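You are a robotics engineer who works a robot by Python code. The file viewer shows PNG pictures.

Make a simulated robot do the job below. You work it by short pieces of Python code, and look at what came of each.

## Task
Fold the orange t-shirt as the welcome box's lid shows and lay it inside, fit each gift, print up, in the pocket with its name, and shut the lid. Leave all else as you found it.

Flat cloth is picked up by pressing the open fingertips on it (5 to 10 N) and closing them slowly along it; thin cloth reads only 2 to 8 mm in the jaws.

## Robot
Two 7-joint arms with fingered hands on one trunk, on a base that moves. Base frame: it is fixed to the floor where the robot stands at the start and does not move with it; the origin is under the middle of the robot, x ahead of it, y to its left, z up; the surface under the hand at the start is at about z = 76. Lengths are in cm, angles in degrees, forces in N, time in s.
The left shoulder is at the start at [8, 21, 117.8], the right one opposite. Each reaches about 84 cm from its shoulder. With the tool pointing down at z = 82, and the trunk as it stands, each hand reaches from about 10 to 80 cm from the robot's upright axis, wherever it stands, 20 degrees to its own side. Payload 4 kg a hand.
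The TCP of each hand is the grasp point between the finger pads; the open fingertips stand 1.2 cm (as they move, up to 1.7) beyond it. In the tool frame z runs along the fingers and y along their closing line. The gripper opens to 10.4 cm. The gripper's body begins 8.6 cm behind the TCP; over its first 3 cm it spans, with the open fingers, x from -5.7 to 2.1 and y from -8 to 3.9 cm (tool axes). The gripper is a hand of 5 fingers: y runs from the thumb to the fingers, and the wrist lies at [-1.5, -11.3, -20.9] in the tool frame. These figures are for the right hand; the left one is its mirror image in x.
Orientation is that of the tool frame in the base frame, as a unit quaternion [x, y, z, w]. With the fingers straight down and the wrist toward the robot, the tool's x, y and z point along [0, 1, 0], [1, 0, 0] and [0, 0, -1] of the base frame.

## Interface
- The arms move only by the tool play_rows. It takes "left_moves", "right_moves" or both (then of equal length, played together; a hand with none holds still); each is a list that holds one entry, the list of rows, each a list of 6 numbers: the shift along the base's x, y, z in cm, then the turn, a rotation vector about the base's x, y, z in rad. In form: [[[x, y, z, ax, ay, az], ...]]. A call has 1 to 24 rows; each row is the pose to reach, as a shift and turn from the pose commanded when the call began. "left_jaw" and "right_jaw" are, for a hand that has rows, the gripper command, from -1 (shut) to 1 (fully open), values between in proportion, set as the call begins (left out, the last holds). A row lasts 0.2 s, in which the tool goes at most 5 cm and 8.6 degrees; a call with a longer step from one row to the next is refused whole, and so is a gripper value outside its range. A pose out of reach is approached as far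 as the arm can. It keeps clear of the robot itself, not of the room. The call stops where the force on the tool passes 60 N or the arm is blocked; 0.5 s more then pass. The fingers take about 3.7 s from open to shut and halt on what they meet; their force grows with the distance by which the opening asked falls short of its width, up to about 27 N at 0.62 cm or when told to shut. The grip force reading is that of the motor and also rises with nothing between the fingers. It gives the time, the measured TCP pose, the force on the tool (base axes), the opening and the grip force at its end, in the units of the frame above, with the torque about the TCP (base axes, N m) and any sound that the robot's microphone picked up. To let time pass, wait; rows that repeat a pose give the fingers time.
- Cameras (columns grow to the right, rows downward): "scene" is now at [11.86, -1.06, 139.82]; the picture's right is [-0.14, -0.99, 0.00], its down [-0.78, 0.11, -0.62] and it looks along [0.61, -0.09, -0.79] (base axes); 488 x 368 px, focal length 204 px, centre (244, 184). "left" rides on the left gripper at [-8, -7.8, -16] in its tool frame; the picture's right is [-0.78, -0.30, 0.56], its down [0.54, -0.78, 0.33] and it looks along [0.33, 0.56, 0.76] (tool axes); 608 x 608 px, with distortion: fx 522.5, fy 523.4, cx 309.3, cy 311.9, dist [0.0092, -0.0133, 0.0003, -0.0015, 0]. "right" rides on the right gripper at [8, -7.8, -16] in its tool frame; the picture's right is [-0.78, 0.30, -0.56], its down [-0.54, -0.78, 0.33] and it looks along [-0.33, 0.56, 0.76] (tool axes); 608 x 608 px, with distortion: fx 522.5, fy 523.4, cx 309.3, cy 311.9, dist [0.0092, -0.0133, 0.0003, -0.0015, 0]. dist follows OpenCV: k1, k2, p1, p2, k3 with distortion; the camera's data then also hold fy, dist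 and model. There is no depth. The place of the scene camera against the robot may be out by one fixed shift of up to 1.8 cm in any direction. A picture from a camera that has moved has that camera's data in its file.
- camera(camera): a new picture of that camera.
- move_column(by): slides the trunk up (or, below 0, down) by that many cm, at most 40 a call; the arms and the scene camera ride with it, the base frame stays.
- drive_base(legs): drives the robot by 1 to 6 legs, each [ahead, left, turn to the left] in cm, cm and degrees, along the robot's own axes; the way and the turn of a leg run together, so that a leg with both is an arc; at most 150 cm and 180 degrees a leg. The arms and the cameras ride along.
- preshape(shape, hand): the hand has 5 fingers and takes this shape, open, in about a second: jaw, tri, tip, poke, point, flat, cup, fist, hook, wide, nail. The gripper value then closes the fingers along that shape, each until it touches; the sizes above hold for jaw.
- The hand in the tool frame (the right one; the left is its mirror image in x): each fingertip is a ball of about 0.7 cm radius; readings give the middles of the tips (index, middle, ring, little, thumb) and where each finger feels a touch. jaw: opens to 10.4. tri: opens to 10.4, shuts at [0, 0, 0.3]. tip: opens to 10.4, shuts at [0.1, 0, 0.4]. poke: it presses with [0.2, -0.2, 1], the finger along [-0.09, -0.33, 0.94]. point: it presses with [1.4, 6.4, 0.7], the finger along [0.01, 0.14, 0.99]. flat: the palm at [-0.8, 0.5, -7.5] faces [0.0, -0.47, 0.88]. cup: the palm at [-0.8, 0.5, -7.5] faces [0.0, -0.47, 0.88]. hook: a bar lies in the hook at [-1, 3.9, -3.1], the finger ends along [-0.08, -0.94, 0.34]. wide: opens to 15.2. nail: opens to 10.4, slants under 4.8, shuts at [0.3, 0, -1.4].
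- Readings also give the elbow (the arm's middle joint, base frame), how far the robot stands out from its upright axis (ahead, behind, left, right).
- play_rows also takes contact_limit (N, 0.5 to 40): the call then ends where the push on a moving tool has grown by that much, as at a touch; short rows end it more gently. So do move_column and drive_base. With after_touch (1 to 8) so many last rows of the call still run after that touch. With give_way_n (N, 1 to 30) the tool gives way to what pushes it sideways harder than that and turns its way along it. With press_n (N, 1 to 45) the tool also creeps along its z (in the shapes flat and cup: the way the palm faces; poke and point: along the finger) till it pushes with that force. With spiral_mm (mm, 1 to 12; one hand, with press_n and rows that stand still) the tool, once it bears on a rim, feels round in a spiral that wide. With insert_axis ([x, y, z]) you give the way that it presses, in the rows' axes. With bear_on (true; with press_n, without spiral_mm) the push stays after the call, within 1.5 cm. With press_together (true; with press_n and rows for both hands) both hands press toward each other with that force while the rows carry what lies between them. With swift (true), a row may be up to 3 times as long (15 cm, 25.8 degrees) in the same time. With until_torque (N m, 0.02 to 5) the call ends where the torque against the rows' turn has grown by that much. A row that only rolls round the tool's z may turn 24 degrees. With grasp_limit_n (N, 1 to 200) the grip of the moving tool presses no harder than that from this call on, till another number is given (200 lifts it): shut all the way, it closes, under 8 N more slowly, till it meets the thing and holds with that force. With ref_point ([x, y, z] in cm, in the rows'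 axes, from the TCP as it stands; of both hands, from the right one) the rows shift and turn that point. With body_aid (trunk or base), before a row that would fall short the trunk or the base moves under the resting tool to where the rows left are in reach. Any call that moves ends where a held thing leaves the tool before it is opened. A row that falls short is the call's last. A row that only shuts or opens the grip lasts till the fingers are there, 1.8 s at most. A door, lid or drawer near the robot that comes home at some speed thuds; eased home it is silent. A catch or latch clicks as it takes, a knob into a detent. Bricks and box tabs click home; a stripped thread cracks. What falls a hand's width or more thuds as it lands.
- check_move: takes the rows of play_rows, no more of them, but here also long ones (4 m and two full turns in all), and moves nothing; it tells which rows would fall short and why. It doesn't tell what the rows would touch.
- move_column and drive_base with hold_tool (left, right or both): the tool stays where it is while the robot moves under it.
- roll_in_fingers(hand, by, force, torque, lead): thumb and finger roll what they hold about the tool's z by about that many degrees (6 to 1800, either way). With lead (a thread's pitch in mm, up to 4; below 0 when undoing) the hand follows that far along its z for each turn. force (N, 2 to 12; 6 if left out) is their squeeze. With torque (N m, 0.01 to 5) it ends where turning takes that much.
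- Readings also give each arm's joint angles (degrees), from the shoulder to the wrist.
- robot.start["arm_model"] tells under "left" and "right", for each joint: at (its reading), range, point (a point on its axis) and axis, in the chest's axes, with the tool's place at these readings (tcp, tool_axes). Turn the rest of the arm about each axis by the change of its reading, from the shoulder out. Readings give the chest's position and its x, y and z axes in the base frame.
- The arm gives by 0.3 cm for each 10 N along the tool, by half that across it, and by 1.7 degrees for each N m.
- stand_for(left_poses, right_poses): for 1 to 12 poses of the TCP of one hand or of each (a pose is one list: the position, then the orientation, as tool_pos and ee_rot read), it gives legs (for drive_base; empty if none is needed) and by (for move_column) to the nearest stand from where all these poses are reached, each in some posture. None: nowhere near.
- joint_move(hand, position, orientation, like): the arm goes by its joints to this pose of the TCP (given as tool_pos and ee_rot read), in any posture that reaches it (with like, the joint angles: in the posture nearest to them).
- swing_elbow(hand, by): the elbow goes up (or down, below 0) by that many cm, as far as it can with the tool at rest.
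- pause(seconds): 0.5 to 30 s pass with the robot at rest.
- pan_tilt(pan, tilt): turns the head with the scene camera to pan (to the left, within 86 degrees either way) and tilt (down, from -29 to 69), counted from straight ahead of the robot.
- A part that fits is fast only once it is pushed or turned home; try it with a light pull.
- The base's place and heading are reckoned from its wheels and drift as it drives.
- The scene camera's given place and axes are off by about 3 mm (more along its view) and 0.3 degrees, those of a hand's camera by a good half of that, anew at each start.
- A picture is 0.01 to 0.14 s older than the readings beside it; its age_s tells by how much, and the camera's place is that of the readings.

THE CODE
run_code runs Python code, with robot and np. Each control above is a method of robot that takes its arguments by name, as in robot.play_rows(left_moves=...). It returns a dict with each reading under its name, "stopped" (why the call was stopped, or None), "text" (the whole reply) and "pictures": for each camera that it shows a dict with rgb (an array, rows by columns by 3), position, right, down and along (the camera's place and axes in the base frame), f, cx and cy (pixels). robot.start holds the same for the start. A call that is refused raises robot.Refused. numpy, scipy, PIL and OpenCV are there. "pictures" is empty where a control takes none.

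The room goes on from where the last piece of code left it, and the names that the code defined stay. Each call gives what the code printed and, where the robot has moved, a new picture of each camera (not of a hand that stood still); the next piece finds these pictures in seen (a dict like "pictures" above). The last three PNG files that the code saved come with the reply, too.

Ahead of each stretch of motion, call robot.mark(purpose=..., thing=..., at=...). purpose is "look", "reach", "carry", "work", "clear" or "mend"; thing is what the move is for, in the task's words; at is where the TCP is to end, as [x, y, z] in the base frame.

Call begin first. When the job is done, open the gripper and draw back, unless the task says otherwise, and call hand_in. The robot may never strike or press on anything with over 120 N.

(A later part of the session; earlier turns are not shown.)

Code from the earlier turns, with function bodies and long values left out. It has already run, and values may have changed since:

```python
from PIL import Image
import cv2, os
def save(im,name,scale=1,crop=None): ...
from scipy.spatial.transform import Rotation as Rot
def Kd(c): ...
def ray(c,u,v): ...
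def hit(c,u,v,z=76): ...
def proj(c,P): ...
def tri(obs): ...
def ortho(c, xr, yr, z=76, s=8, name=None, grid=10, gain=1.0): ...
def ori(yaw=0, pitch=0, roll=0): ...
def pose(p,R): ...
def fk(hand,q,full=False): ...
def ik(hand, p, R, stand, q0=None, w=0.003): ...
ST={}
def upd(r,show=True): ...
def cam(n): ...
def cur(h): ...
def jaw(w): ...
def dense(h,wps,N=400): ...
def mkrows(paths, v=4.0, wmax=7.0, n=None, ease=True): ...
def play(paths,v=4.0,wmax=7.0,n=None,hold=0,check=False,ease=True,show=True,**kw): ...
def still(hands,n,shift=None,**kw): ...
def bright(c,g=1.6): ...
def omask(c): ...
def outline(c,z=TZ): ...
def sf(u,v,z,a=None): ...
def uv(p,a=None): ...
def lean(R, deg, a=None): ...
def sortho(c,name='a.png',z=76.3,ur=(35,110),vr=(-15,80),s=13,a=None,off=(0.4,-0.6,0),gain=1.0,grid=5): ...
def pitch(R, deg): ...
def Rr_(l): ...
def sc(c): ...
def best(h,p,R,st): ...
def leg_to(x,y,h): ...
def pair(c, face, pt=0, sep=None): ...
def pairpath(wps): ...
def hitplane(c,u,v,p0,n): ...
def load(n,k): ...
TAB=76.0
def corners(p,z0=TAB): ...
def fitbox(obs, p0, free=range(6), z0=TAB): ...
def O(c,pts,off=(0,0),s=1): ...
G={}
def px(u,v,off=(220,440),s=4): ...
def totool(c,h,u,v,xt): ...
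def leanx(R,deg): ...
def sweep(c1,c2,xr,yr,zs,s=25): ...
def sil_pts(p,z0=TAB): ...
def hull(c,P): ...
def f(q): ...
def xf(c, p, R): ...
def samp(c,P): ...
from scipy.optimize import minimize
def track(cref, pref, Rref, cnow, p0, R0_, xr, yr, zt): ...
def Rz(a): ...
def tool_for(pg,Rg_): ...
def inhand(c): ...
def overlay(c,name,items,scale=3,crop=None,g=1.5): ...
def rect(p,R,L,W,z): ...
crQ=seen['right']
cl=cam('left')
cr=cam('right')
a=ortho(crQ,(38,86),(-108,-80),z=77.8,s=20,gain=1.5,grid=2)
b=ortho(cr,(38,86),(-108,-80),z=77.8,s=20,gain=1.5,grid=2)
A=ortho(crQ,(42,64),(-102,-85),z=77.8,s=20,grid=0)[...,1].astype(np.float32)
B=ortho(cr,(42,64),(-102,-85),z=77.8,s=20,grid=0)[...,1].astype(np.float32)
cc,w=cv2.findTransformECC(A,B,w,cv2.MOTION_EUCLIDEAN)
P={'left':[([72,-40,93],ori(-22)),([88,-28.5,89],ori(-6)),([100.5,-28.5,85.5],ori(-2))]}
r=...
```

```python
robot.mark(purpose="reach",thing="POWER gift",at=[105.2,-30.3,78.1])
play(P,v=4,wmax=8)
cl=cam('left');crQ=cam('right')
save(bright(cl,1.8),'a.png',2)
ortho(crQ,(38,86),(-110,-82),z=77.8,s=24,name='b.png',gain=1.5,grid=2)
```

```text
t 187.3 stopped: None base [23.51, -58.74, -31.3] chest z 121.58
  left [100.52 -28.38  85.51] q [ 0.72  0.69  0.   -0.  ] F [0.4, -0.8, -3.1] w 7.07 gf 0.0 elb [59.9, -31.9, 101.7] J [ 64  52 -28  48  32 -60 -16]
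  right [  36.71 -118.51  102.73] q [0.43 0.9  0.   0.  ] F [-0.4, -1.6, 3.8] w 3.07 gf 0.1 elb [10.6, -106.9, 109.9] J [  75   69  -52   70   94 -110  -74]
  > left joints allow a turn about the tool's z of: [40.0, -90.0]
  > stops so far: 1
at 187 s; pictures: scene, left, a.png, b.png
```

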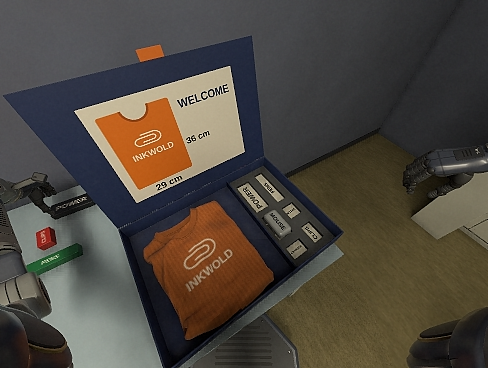

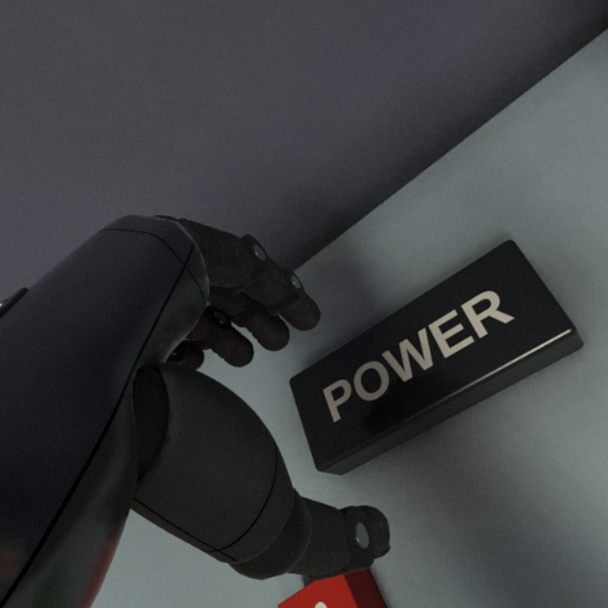

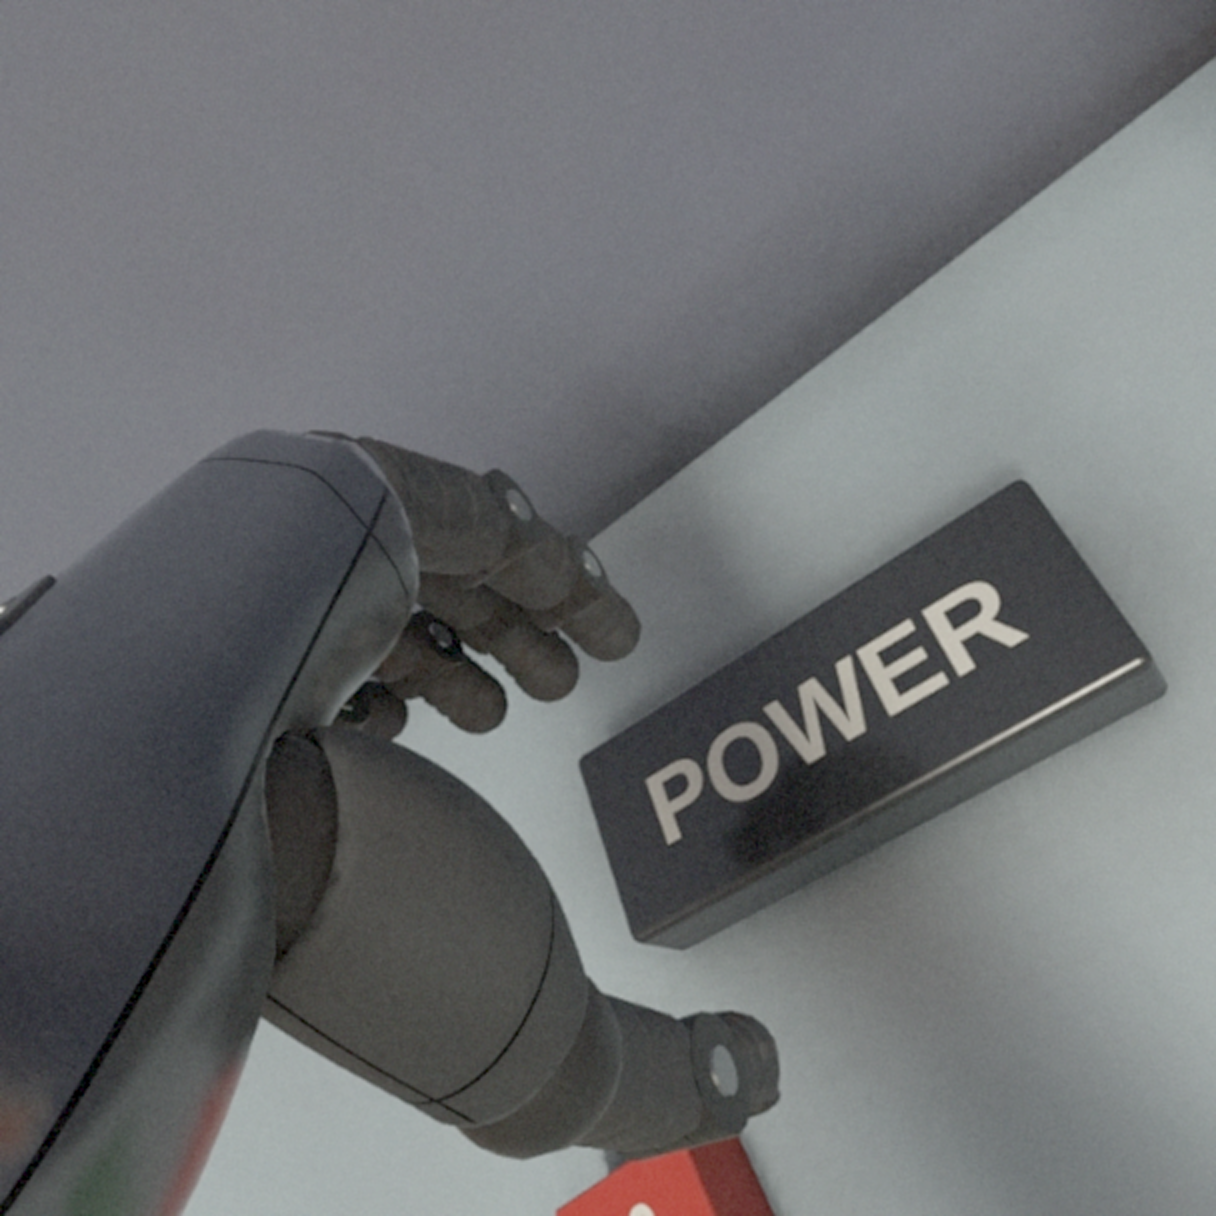

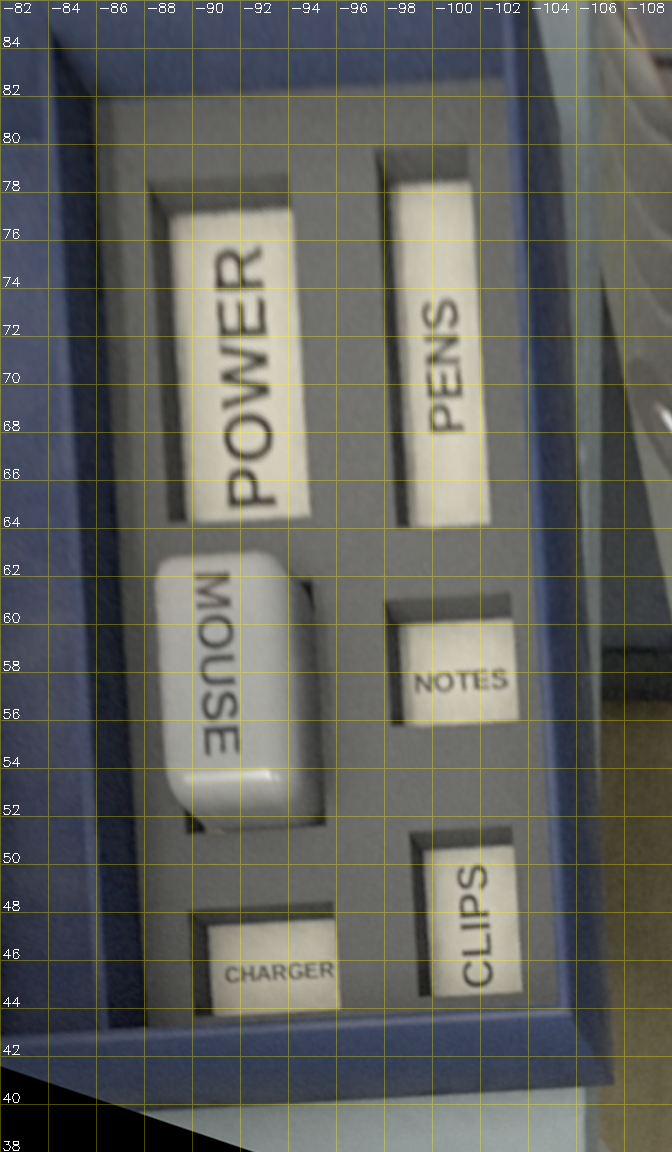

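```python
BY=3.35
PK={'POWER':(71.49,-91.53),'PENS':(71.96,-100.01),'NOTES':(58.5,-100.83),'CLIPS':(48.02,-101.4),'CHARGER':(46.03,-93.05)}
PS={'POWER':(14.2,5.87),'PENS':(15.77,3.86),'NOTES':(5.3,5.3),'CLIPS':(6.9,4.3),'CHARGER':(4.5,5.97)}
pts=[(578,760,1),(1024,476,1),(1152,655,1),(634,940,1),(1170,690,0),(685,951,0)]
g,e=fitbox(O(cl,pts,(0,0),2),G['POWER']);print(g,e)
overlay(cl,'a.png',[(rect(np.array([g[0],g[1],TAB]),Rz(g[2]),g[3],g[4],z),(255,0,0)) for z in (0,g[5])],scale=3,crop=(260,210,608,500),g=2)
cref=cl
```

```text
[103.77 -30.6   87.75  13.83   5.32   2.52] 0.2866603675317104
at 187 s; pictures: a.png
```

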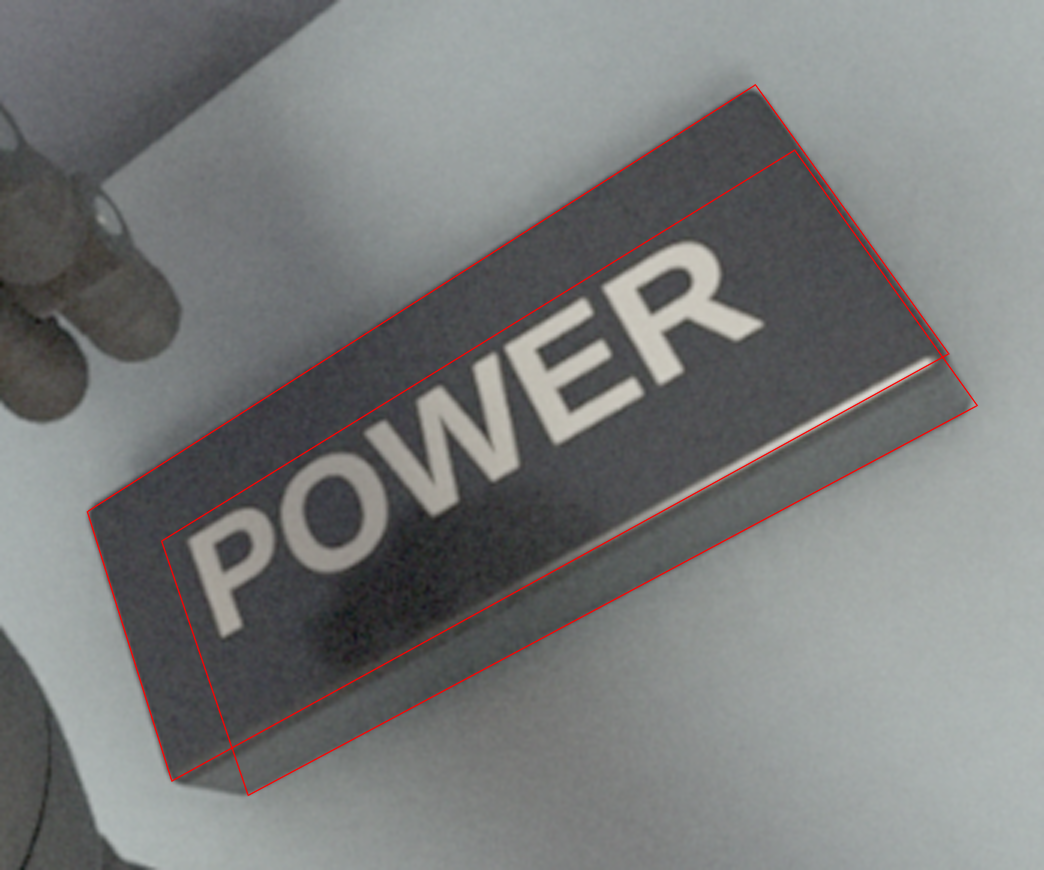

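```python
G['POWER']=g
Rg=ori(g[2]-90)
play({'left':[([103.6,-30.7,81.5],Rg),([103.9,-30.8,78.05],Rg)]},v=2.0,show=False)
r=still(['left'],3,left_jaw=-1,grasp_limit_n=16)
print(ST['left_fingertips'])
cG=cam('left');pG,RG=cur('left')
pg0=np.array([g[0],g[1],TAB]);Rg0=Rz(g[2]);PATCH=((-5.5,0.3),(-1.5,1.5))
pg,Rgn=track(cref,pg0,Rg0,cG,pg0,Rg0,*PATCH,g[5])
IN=(RG.inv().apply(pg-pG),RG.inv()*Rgn);print(pg,Rgn.as_euler('xyz',degrees=True),IN[0])
overlay(cG,'a.png',[(rect(pg,Rgn,g[3],g[4],z),(255,0,0)) for z in (0,g[5])],scale=3,crop=(220,210,568,560),g=2)
```

```text
t 190.7 stopped: None base [23.51, -58.74, -31.3] chest z 121.57
  left [103.96 -30.77  77.96] q [ 0.72  0.69 -0.    0.  ] F [2.7, -0.7, -1.5] w 4.85 gf 16.2 elb [63.5, -34.7, 103.8] J [ 54  57 -26  22  36 -42 -22]
  right [  36.76 -118.52  102.73] q [0.43 0.9  0.   0.  ] F [-0.3, -1.4, 3.9] w 3.07 gf 0.0 elb [10.6, -106.9, 109.9] J [  75   69  -52   70   94 -110  -74]
  > left_mean force: [2.33, -0.65, -1.83]
  > left_touch: [[-0.56, 2.65, 0.4], [1.12, 2.64, 0.37], [2.85, 2.62, 0.0], -, [-0.05, -2.99, 0.27]]
  > right_mean force: [-0.31, -1.52, 3.76]
  > left joints allow a turn about the tool's z of: [10.0, -60.0]
  > stops so far: 1
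[[-0.61, 3.19, 0.43], [1.15, 3.09, 0.4], [2.76, 3.12, 0.03], [4.37, 2.77, -1.21], [-0.08, -3.41, 0.32]]
track [-0.02 -0.12  2.02] 0.984
[103.89 -30.62  76.  ] [ 0.    0.   89.77] [ 0.15 -0.07  1.96]
at 191 s; pictures: scene, left, a.png
```

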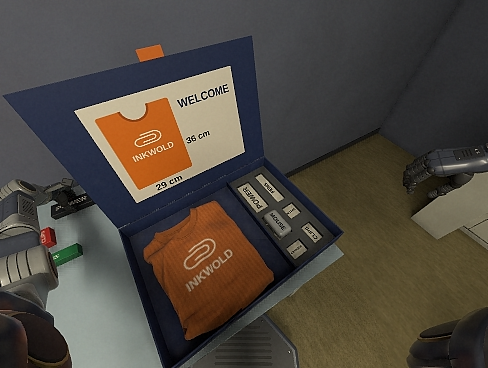

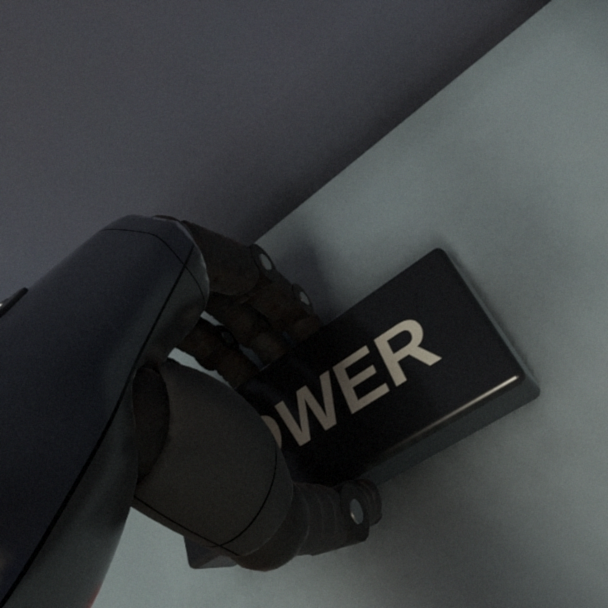

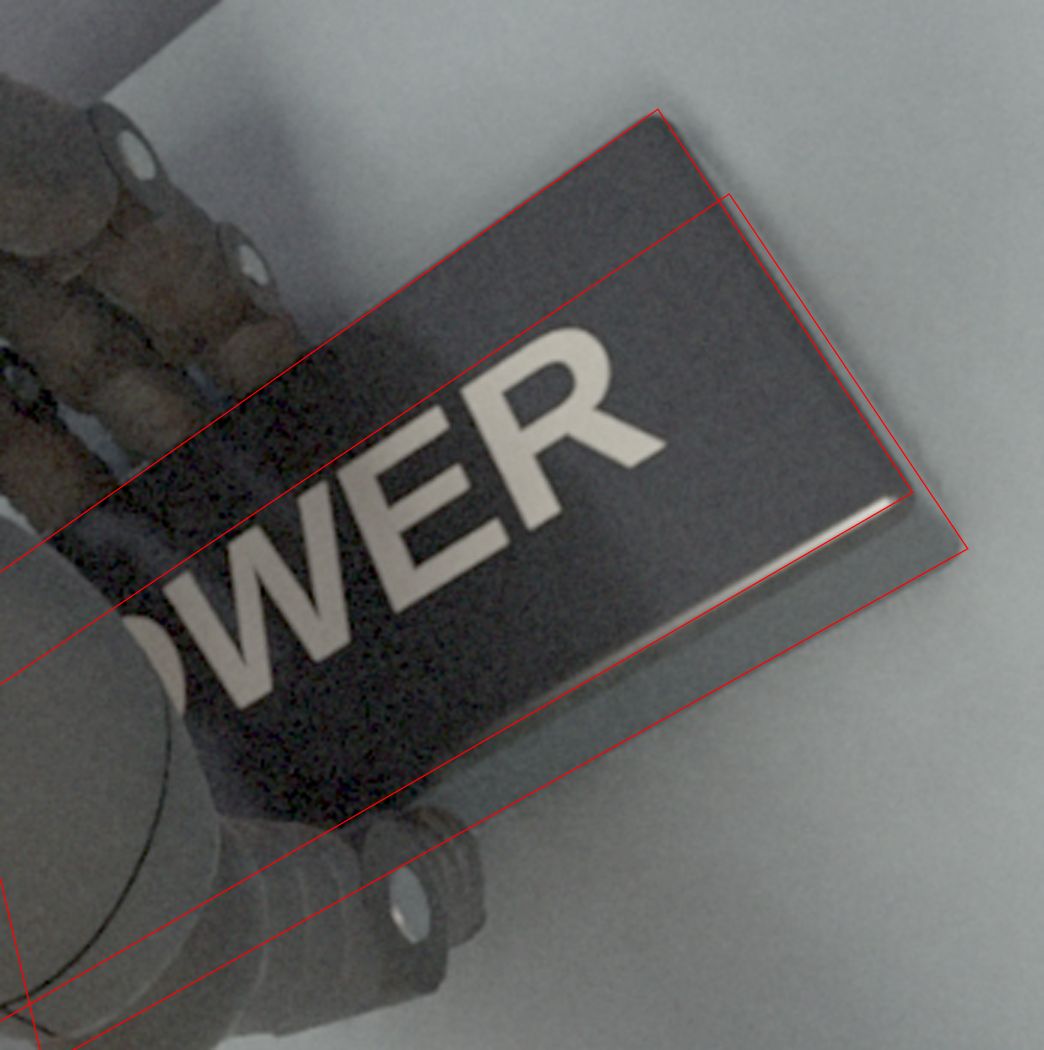

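```python
def playlong(paths,v=4.4,wmax=8,**kw):
    rows=mkrows(paths,v,wmax);N=len(next(iter(rows.values())))
    idx=np.unique(np.linspace(0,N-1,min(N,24)).round().astype(int))
    t=robot.check_move(**{h+'_moves':[r[idx].tolist()] for h,r in rows.items()})['text']
    if 'every row is in reach' not in t: print(t);return None
    cuts=[N] if N<=24 else [max(N-24,kw.pop('cut',0) or N-24),N];kw.pop('cut',None);a=0
    for b in cuts:
        arg={}
        for h,r in rows.items():
            base=r[a-1] if a else np.zeros(6)
            arg[h+'_moves']=[np.c_[r[a:b,:3]-base[:3],(Rot.from_rotvec(r[a:b,3:])*Rot.from_rotvec(base[3:]).inv()).as_rotvec()].tolist()]
        res=upd(robot.play_rows(**arg,**kw),b==N);kw={};a=b
        if res['stopped']: print('STOPPED',res['stopped']);return res
    return res
pt,Rt=tool_for([PK['POWER'][0]+0.2,PK['POWER'][1]-0.05,79.2],Rz(BY));print(pt)
P={'left':[([103.3,-30.3,83],Rg),([88,-28.5,88],ori(-6)),([72,-38,90],ori(-24)),([68,-62,90],ori(-55)),([pt[0]-0.3,pt[1]+3,87.5],Rt),(pt,Rt)]}
robot.mark(purpose="carry",thing="POWER gift",at=[float(pt[0]),float(pt[1]),79.0])
playlong(P,cut=2)
cl=cam('left');cr=cam('right')
def pocket_rect(k,d=(0,0,0)): return rect(np.array([PK[k][0]+d[0],PK[k][1]+d[1],77.8]),Rz(BY+d[2]),*PS[k],0)
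pg,Rgn=track(cref,pg0,Rg0,cl,*inhand(cl),*PATCH,g[5]);print(pg,Rgn.as_euler('xyz',degrees=True))
its=[(rect(pg,Rgn,g[3],g[4],z),(255,0,0)) for z in (0,g[5])]+[(pocket_rect(k),(0,255,0)) for k in PK]
overlay(cl,'a.png',its,scale=2,g=1.7);overlay(cr,'b.png',its,scale=4,crop=(120,60,420,270),g=1.7)
```

```text
[ 71.55 -91.66  81.16]
t 198.2 stopped: None base [23.51, -58.74, -31.3] chest z 121.52
  left [ 71.59 -91.75  81.19] q [1.   0.01 0.   0.  ] F [0.2, -1.0, -6.2] w 4.77 gf 15.8 elb [61.6, -52.2, 100.5] J [  7  48 -53  57  52 -56 -27]
  right [  36.72 -118.63  102.68] q [0.43 0.9  0.   0.  ] F [0.4, -2.6, 1.6] w 3.07 gf 0.1 elb [10.6, -106.9, 109.8] J [  75   70  -52   70   94 -110  -74]
  > left_touch: [[-0.59, 2.58, 0.37], [1.01, 2.66, 0.41], [2.82, 2.59, 0.16], -, [0.1, -2.99, 0.29]]
  > left joints allow a turn about the tool's z of: [50.0, -120.0]
  > stops so far: 1
track [ 0.19  0.06 -1.23] 0.993
[ 71.93 -91.6   79.23] [-0.16 -0.33  1.97]
code53:13: RuntimeWarning: invalid value encountered in cast
  cv2.polylines(im,[np.round(q*16).astype(np.int32)],True,col,1,cv2.LINE_AA,4)
at 198 s; pictures: scene, left, a.png, b.png
```

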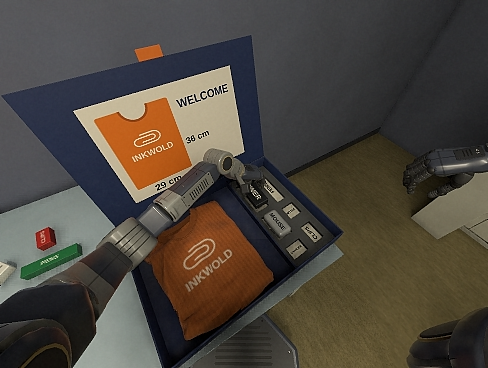

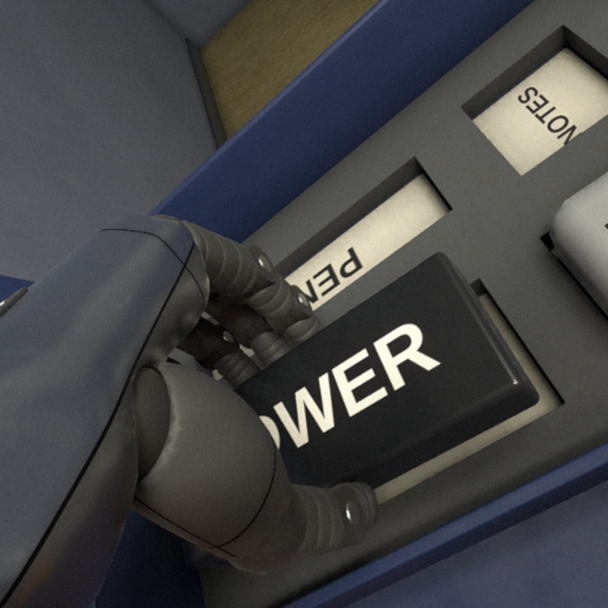

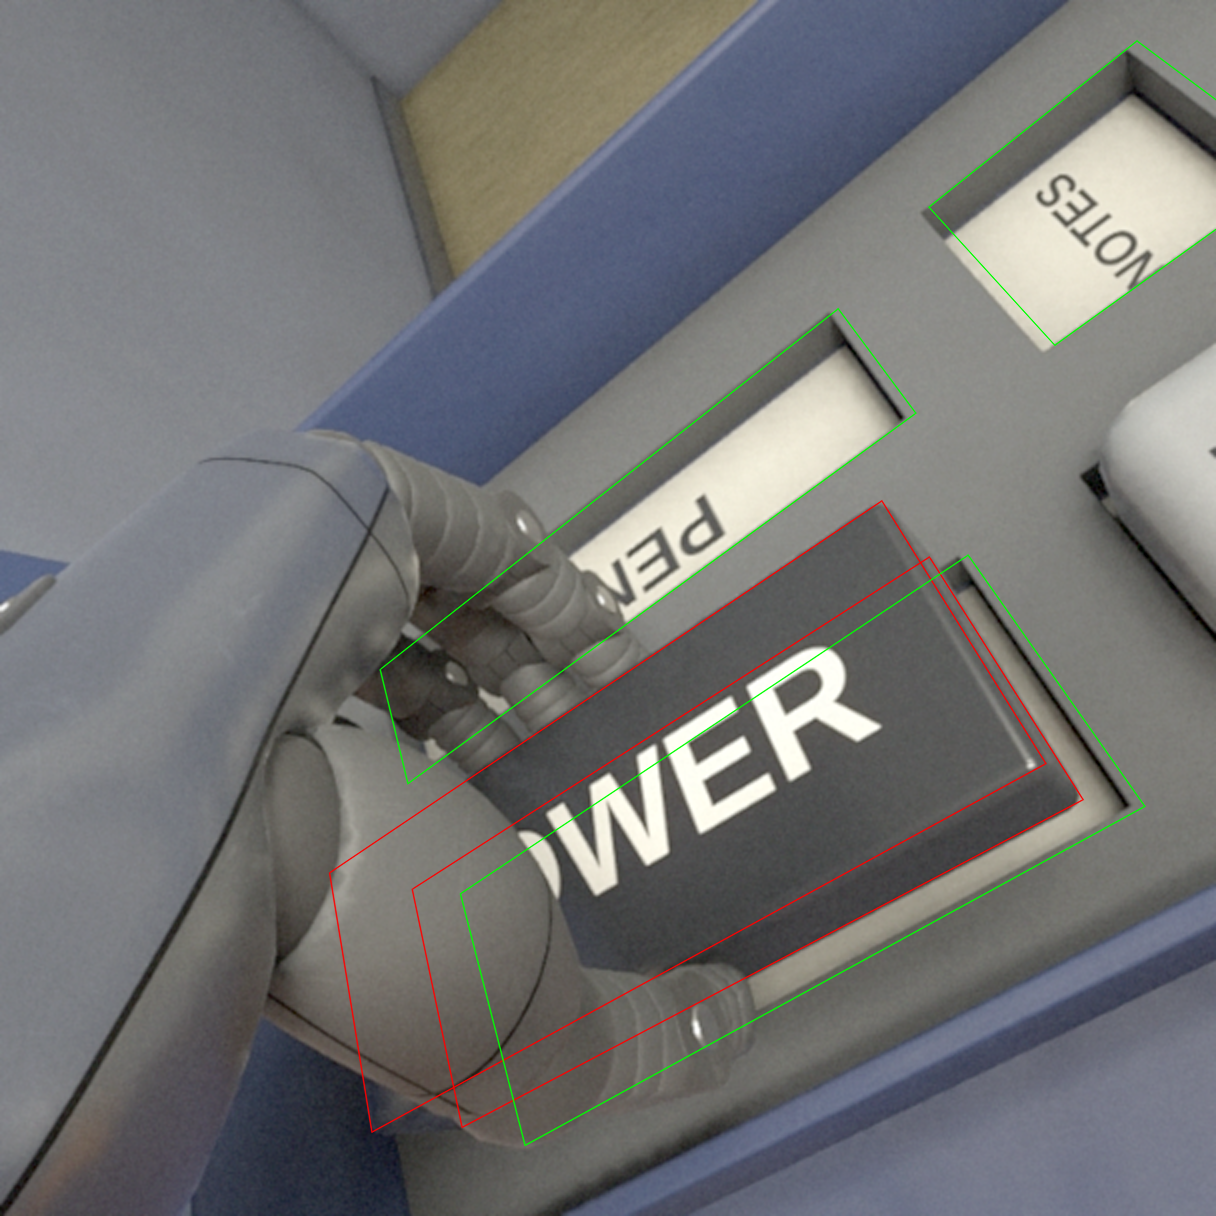

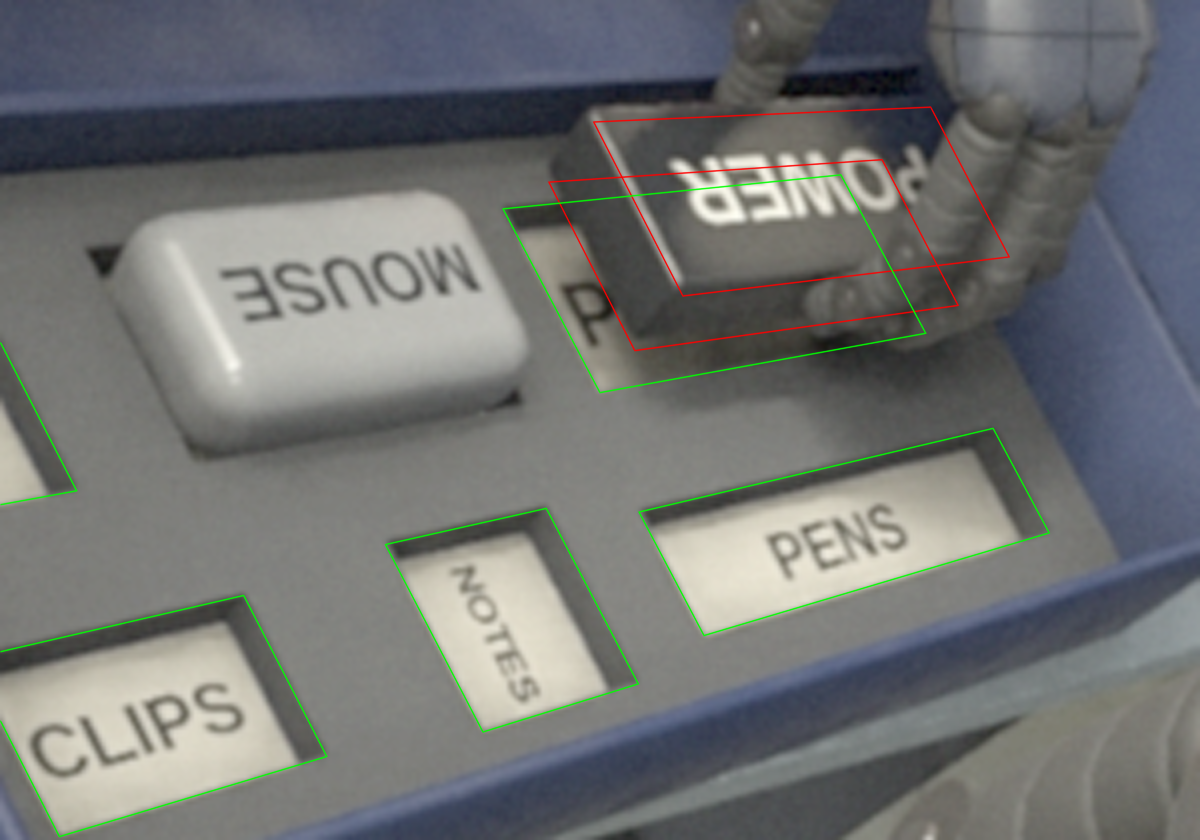

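```python
def shiftcam(c,d):
    e=dict(c);e['position']=np.array(c['position'])+np.array(d);return e
def samp2(c,sig): 
    g_=np.log(cv2.GaussianBlur(c['rgb'].astype(np.float32).mean(-1),(0,0),sig)+5)
    from scipy.ndimage import map_coordinates
    def f(P):
        u=np.nan_to_num(proj(c,P),nan=-10);return map_coordinates(g_,[u[:,1],u[:,0]],order=1,mode='nearest')
    return f
def track6(cref,pref,Rref,views,p0,R0_,zt,corn=(),dims=None):
    items=[]
    for c,xr,yr,sig in views:
        X,Y=np.meshgrid(np.arange(*xr,0.06),np.arange(*yr,0.06));Pl=np.stack([X.ravel(),Y.ravel(),np.full(X.size,zt)],-1)
        def nz(a,sh=X.shape):
            a=a.reshape(sh);a=a-cv2.GaussianBlur(a,(0,0),10);a=a.ravel();return (a-a.mean())/a.std()
        items.append((Pl,nz,nz(samp2(cref,sig)(pref+Rref.apply(Pl))),samp2(c,0.8)))
    def pr(q):
        R=R0_*Rot.from_rotvec(np.radians(q[3:]*10));piv=np.array([0,0,zt])
        return p0+R0_.apply(piv+q[:3])-R.apply(piv),R
    def f(q):
        p,R=pr(q);e=sum(1-np.mean(A*nz(s(p+R.apply(Pl)))) for Pl,nz,A,s in items)
        for c,u,v,(i,j,k) in corn: e+=0.004*np.sum((proj(c,p+R.apply([i*dims[0]/2,j*dims[1]/2,k*dims[2]]))[0]-[u,v])**2)
        return e+0.02*np.sum(q[3:5]**2)
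    s=minimize(f,np.zeros(6),method='Powell',options=dict(xtol=1e-3,ftol=1e-4))
    p,R=pr(s.x);print('track6',p,R.as_euler('xyz',degrees=True),round(s.fun,3));return p,R
def fitpk(c,obs):
    # shift of the pockets as this camera sees them; obs: (name,u,v)
    d=[]
    for k,u,v in obs:
        P_=hit(c,u,v,77.8);Q=pocket_rect(k);d.append((P_-Q[np.argmin(np.linalg.norm(Q-P_,axis=1))])[:2])
    print(np.array(d).T);return np.mean(d,0)
h2=lambda u,v:((u+.5)/2-.5,(v+.5)/2-.5)
dL=fitpk(cl,[('POWER',*h2(960,557)),('POWER',*h2(1131,805)),('PENS',*h2(832,313)),('PENS',*h2(905,420)),('NOTES',*h2(920,213)),('NOTES',*h2(1046,352)),('NOTES',*h2(1129,50))])
crs=shiftcam(cr,[dL[0],dL[1],0])
h4=lambda u,v:((u+.5)/4-.5+120,(v+.5)/4-.5+60)
corn=[(crs,*h4(590,106),(-1,1,1)),(crs,*h4(683,288),(-1,-1,1)),(crs,*h4(548,166),(-1,1,0)),(crs,*h4(634,344),(-1,-1,0)),(cl,*h2(882,500),(-1,-1,1)),(cl,*h2(1083,798),(-1,1,0))]
pg,Rgn=track6(cref,pg0,Rg0,[(cl,(-5.5,0.3),(-1.5,1.5),0.8),(crs,(-5.5,2),(-1.5,1.5),2.2)],pg,Rgn,g[5],corn,g[3:6])
its=[(rect(pg,Rgn,g[3],g[4],z),(255,0,0)) for z in (0,g[5])]+[(pocket_rect(k,(*dL,0)),(0,255,0)) for k in ('POWER','PENS','NOTES')]
overlay(cl,'a.png',its,scale=3,crop=(160,200,608,600),g=1.7);overlay(crs,'b.png',its,scale=5,crop=(220,60,420,200),g=1.7)
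print('target',np.array(PK['POWER'])+dL)
```

```text
[[ 0.15  0.18  0.17  0.26  0.23  0.21  0.23]
 [-0.04 -0.11  0.02  0.01  0.01  0.04  0.1 ]]
track6 [ 71.83 -91.41  79.54] [ 0.15 -0.24  2.33] 0.247
target [ 71.69 -91.53]
at 198 s; pictures: a.png, b.png
```

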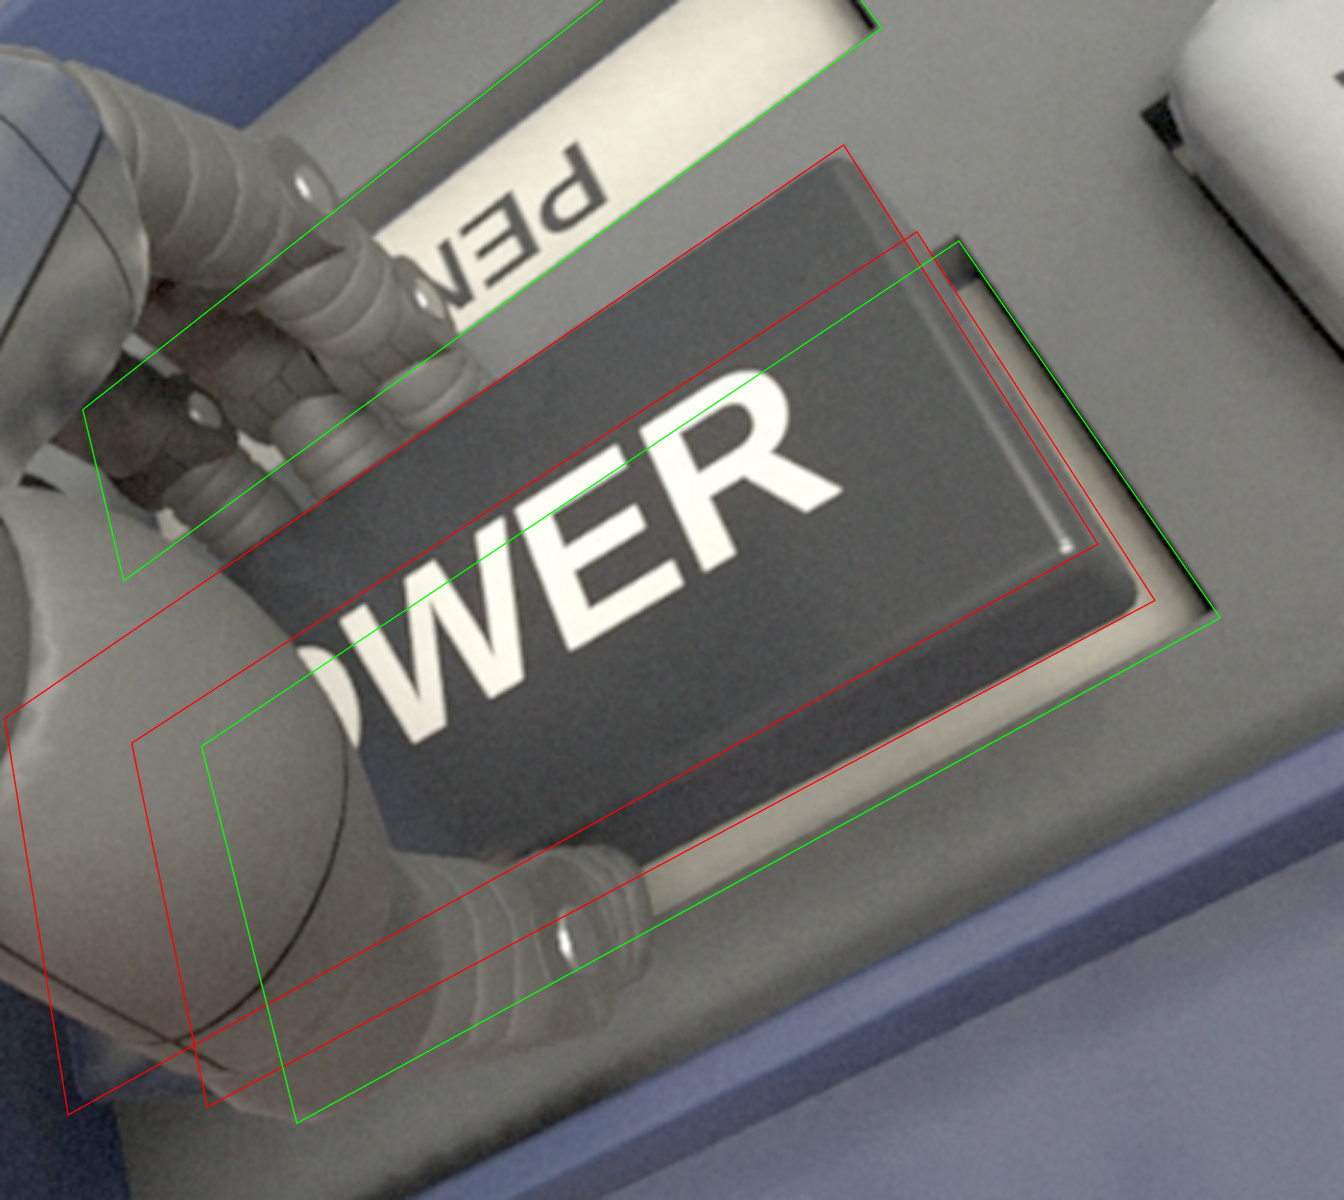

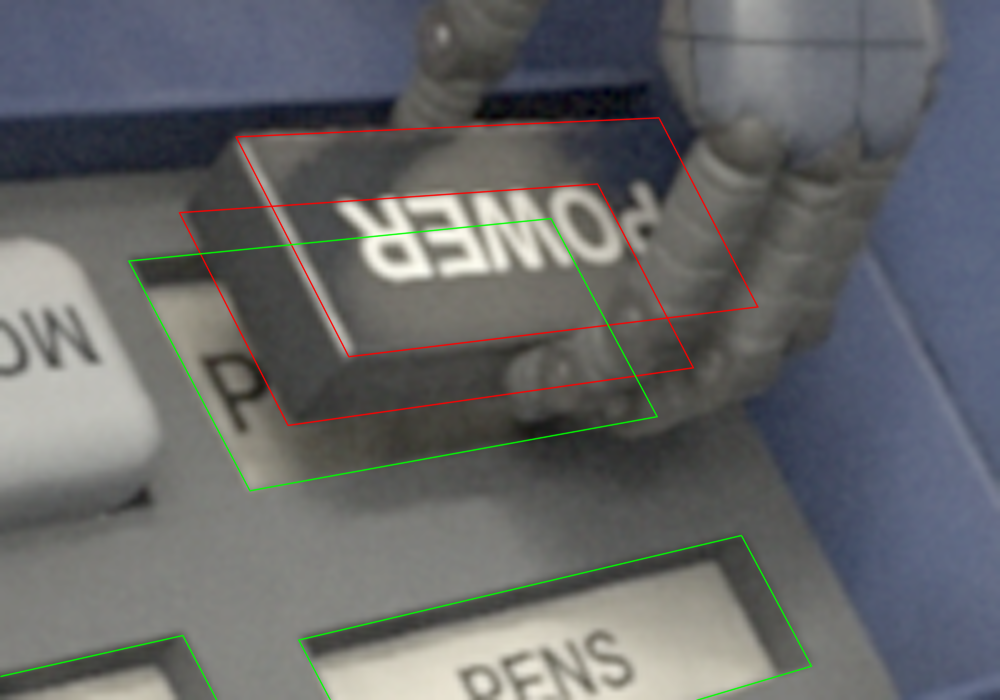

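```python
def insert(dx,dy,dyaw,z,pgift):
    p,R=cur('left');Rc=Rz(dyaw);p2=pgift+Rc.apply(p-pgift)+[dx,dy,0];R2=Rc*R
    return play({'left':[(p2+[0,0,-0.6],R2),([p2[0],p2[1],z],R2)]},v=0.6,contact_limit=6)
insert(-0.19,-0.03,1.2,79.1,pg)
cr=cam('right');save(bright(cr,1.7),'a.png',6,(220,60,420,200))
```

```text
t 199.6 stopped: None base [23.51, -58.74, -31.3] chest z 121.52
  left [ 71.37 -91.73  79.04] q [ 1.    0.02 -0.   -0.  ] F [2.1, 0.0, -4.9] w 4.77 gf 15.8 elb [61.0, -52.2, 99.9] J [  6  46 -53  55  52 -54 -28]
  right [  36.72 -118.64  102.66] q [0.43 0.9  0.   0.  ] F [0.3, -2.6, 1.6] w 3.07 gf 0.1 elb [10.6, -106.9, 109.8] J [  75   70  -52   70   94 -110  -74]
  > left_touch: [[-0.74, 2.61, 0.38], [1.11, 2.61, 0.43], [2.72, 2.6, 0.04], -, [-0.04, -3.03, 0.26]]
  > left joints allow a turn about the tool's z of: [40.0, -120.0]
  > stops so far: 1
at 200 s; pictures: scene, left, a.png
```

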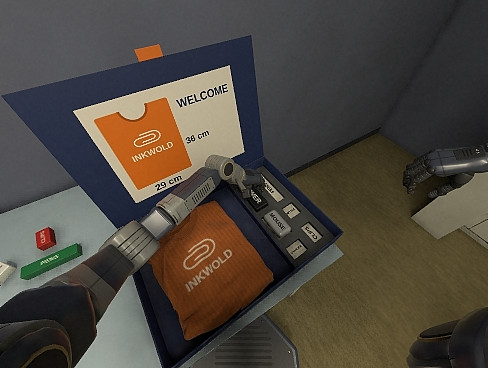

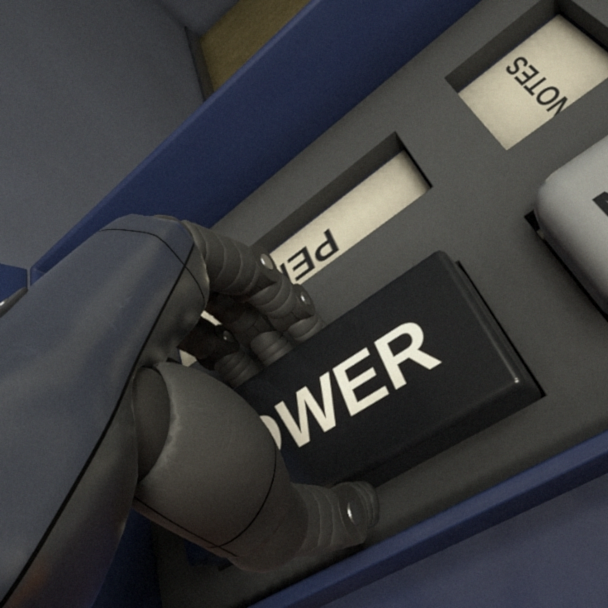

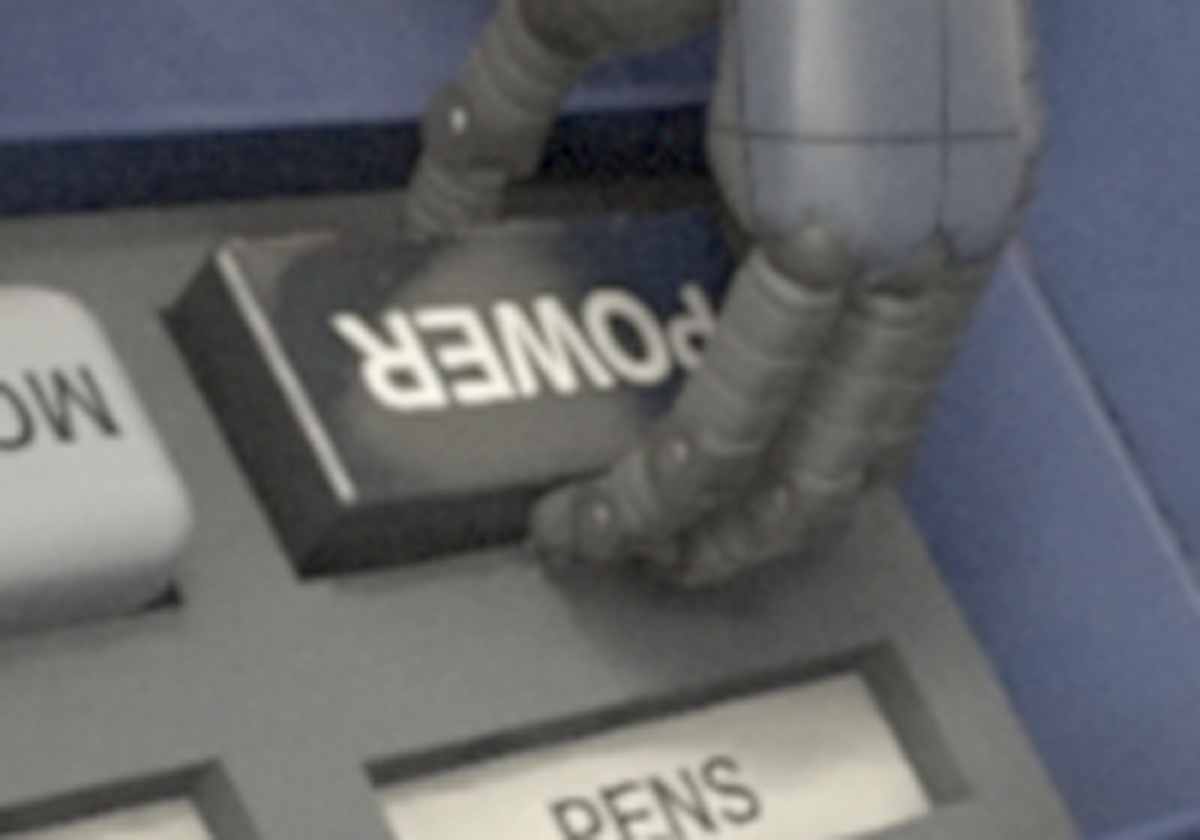

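```python
robot.mark(purpose="clear",thing="POWER gift",at=[71.4,-91.9,86])
r=still(['left'],2,shift={'left':[0,-0.25,0]},left_jaw=jaw(6.0))
p,R=cur('left')
robot.mark(purpose="reach",thing="PENS gift",at=[83.2,-23.4,78.1])
P={'left':[(p+[0,-0.1,3.5],R),(p+[-0.5,5,9.5],Rz(8)*R),([68,-62,90],ori(-55)),([71,-37,89.5],ori(-20)),([80.5,-21.5,85.5],ori(0,6))]}
playlong(P,cut=2)
cl=cam('left');cr=cam('right')
save(bright(cl,1.5),'a.png',2);save(bright(cr,1.7),'b.png',6,(220,60,420,200))
```

```text
t 200.9 stopped: None base [23.51, -58.74, -31.3] chest z 121.52
  left [ 71.41 -92.    79.11] q [ 1.    0.02 -0.   -0.  ] F [3.4, 0.2, -2.7] w 6.03 gf 0.0 elb [61.1, -52.5, 100.1] J [  6  47 -53  54  52 -53 -28]
  right [  36.7  -118.62  102.67] q [0.43 0.9  0.   0.  ] F [0.4, -2.7, 1.6] w 3.07 gf 0.1 elb [10.6, -106.9, 109.8] J [  75   70  -52   70   94 -110  -74]
  > left joints allow a turn about the tool's z of: [40.0, -120.0]
  > stops so far: 1
t 206.0 stopped: None base [23.51, -58.74, -31.3] chest z 121.53
  left [ 80.42 -21.53  85.47] q [0.7  0.71 0.04 0.04] F [2.4, -1.3, -1.4] w 6.03 gf 0.1 elb [45.8, -37.6, 92.7] J [ 87  20 -14  91  32 -76 -38]
  right [  36.74 -118.55  102.71] q [0.43 0.9  0.   0.  ] F [1.3, -2.7, 2.1] w 3.07 gf 0.1 elb [10.6, -106.9, 109.9] J [  74   70  -52   70   94 -110  -74]
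  > left joints allow a turn about the tool's z of: [160.0, -220.0]
  > stops so far: 1
at 206 s; pictures: scene, left, a.png, b.png
```

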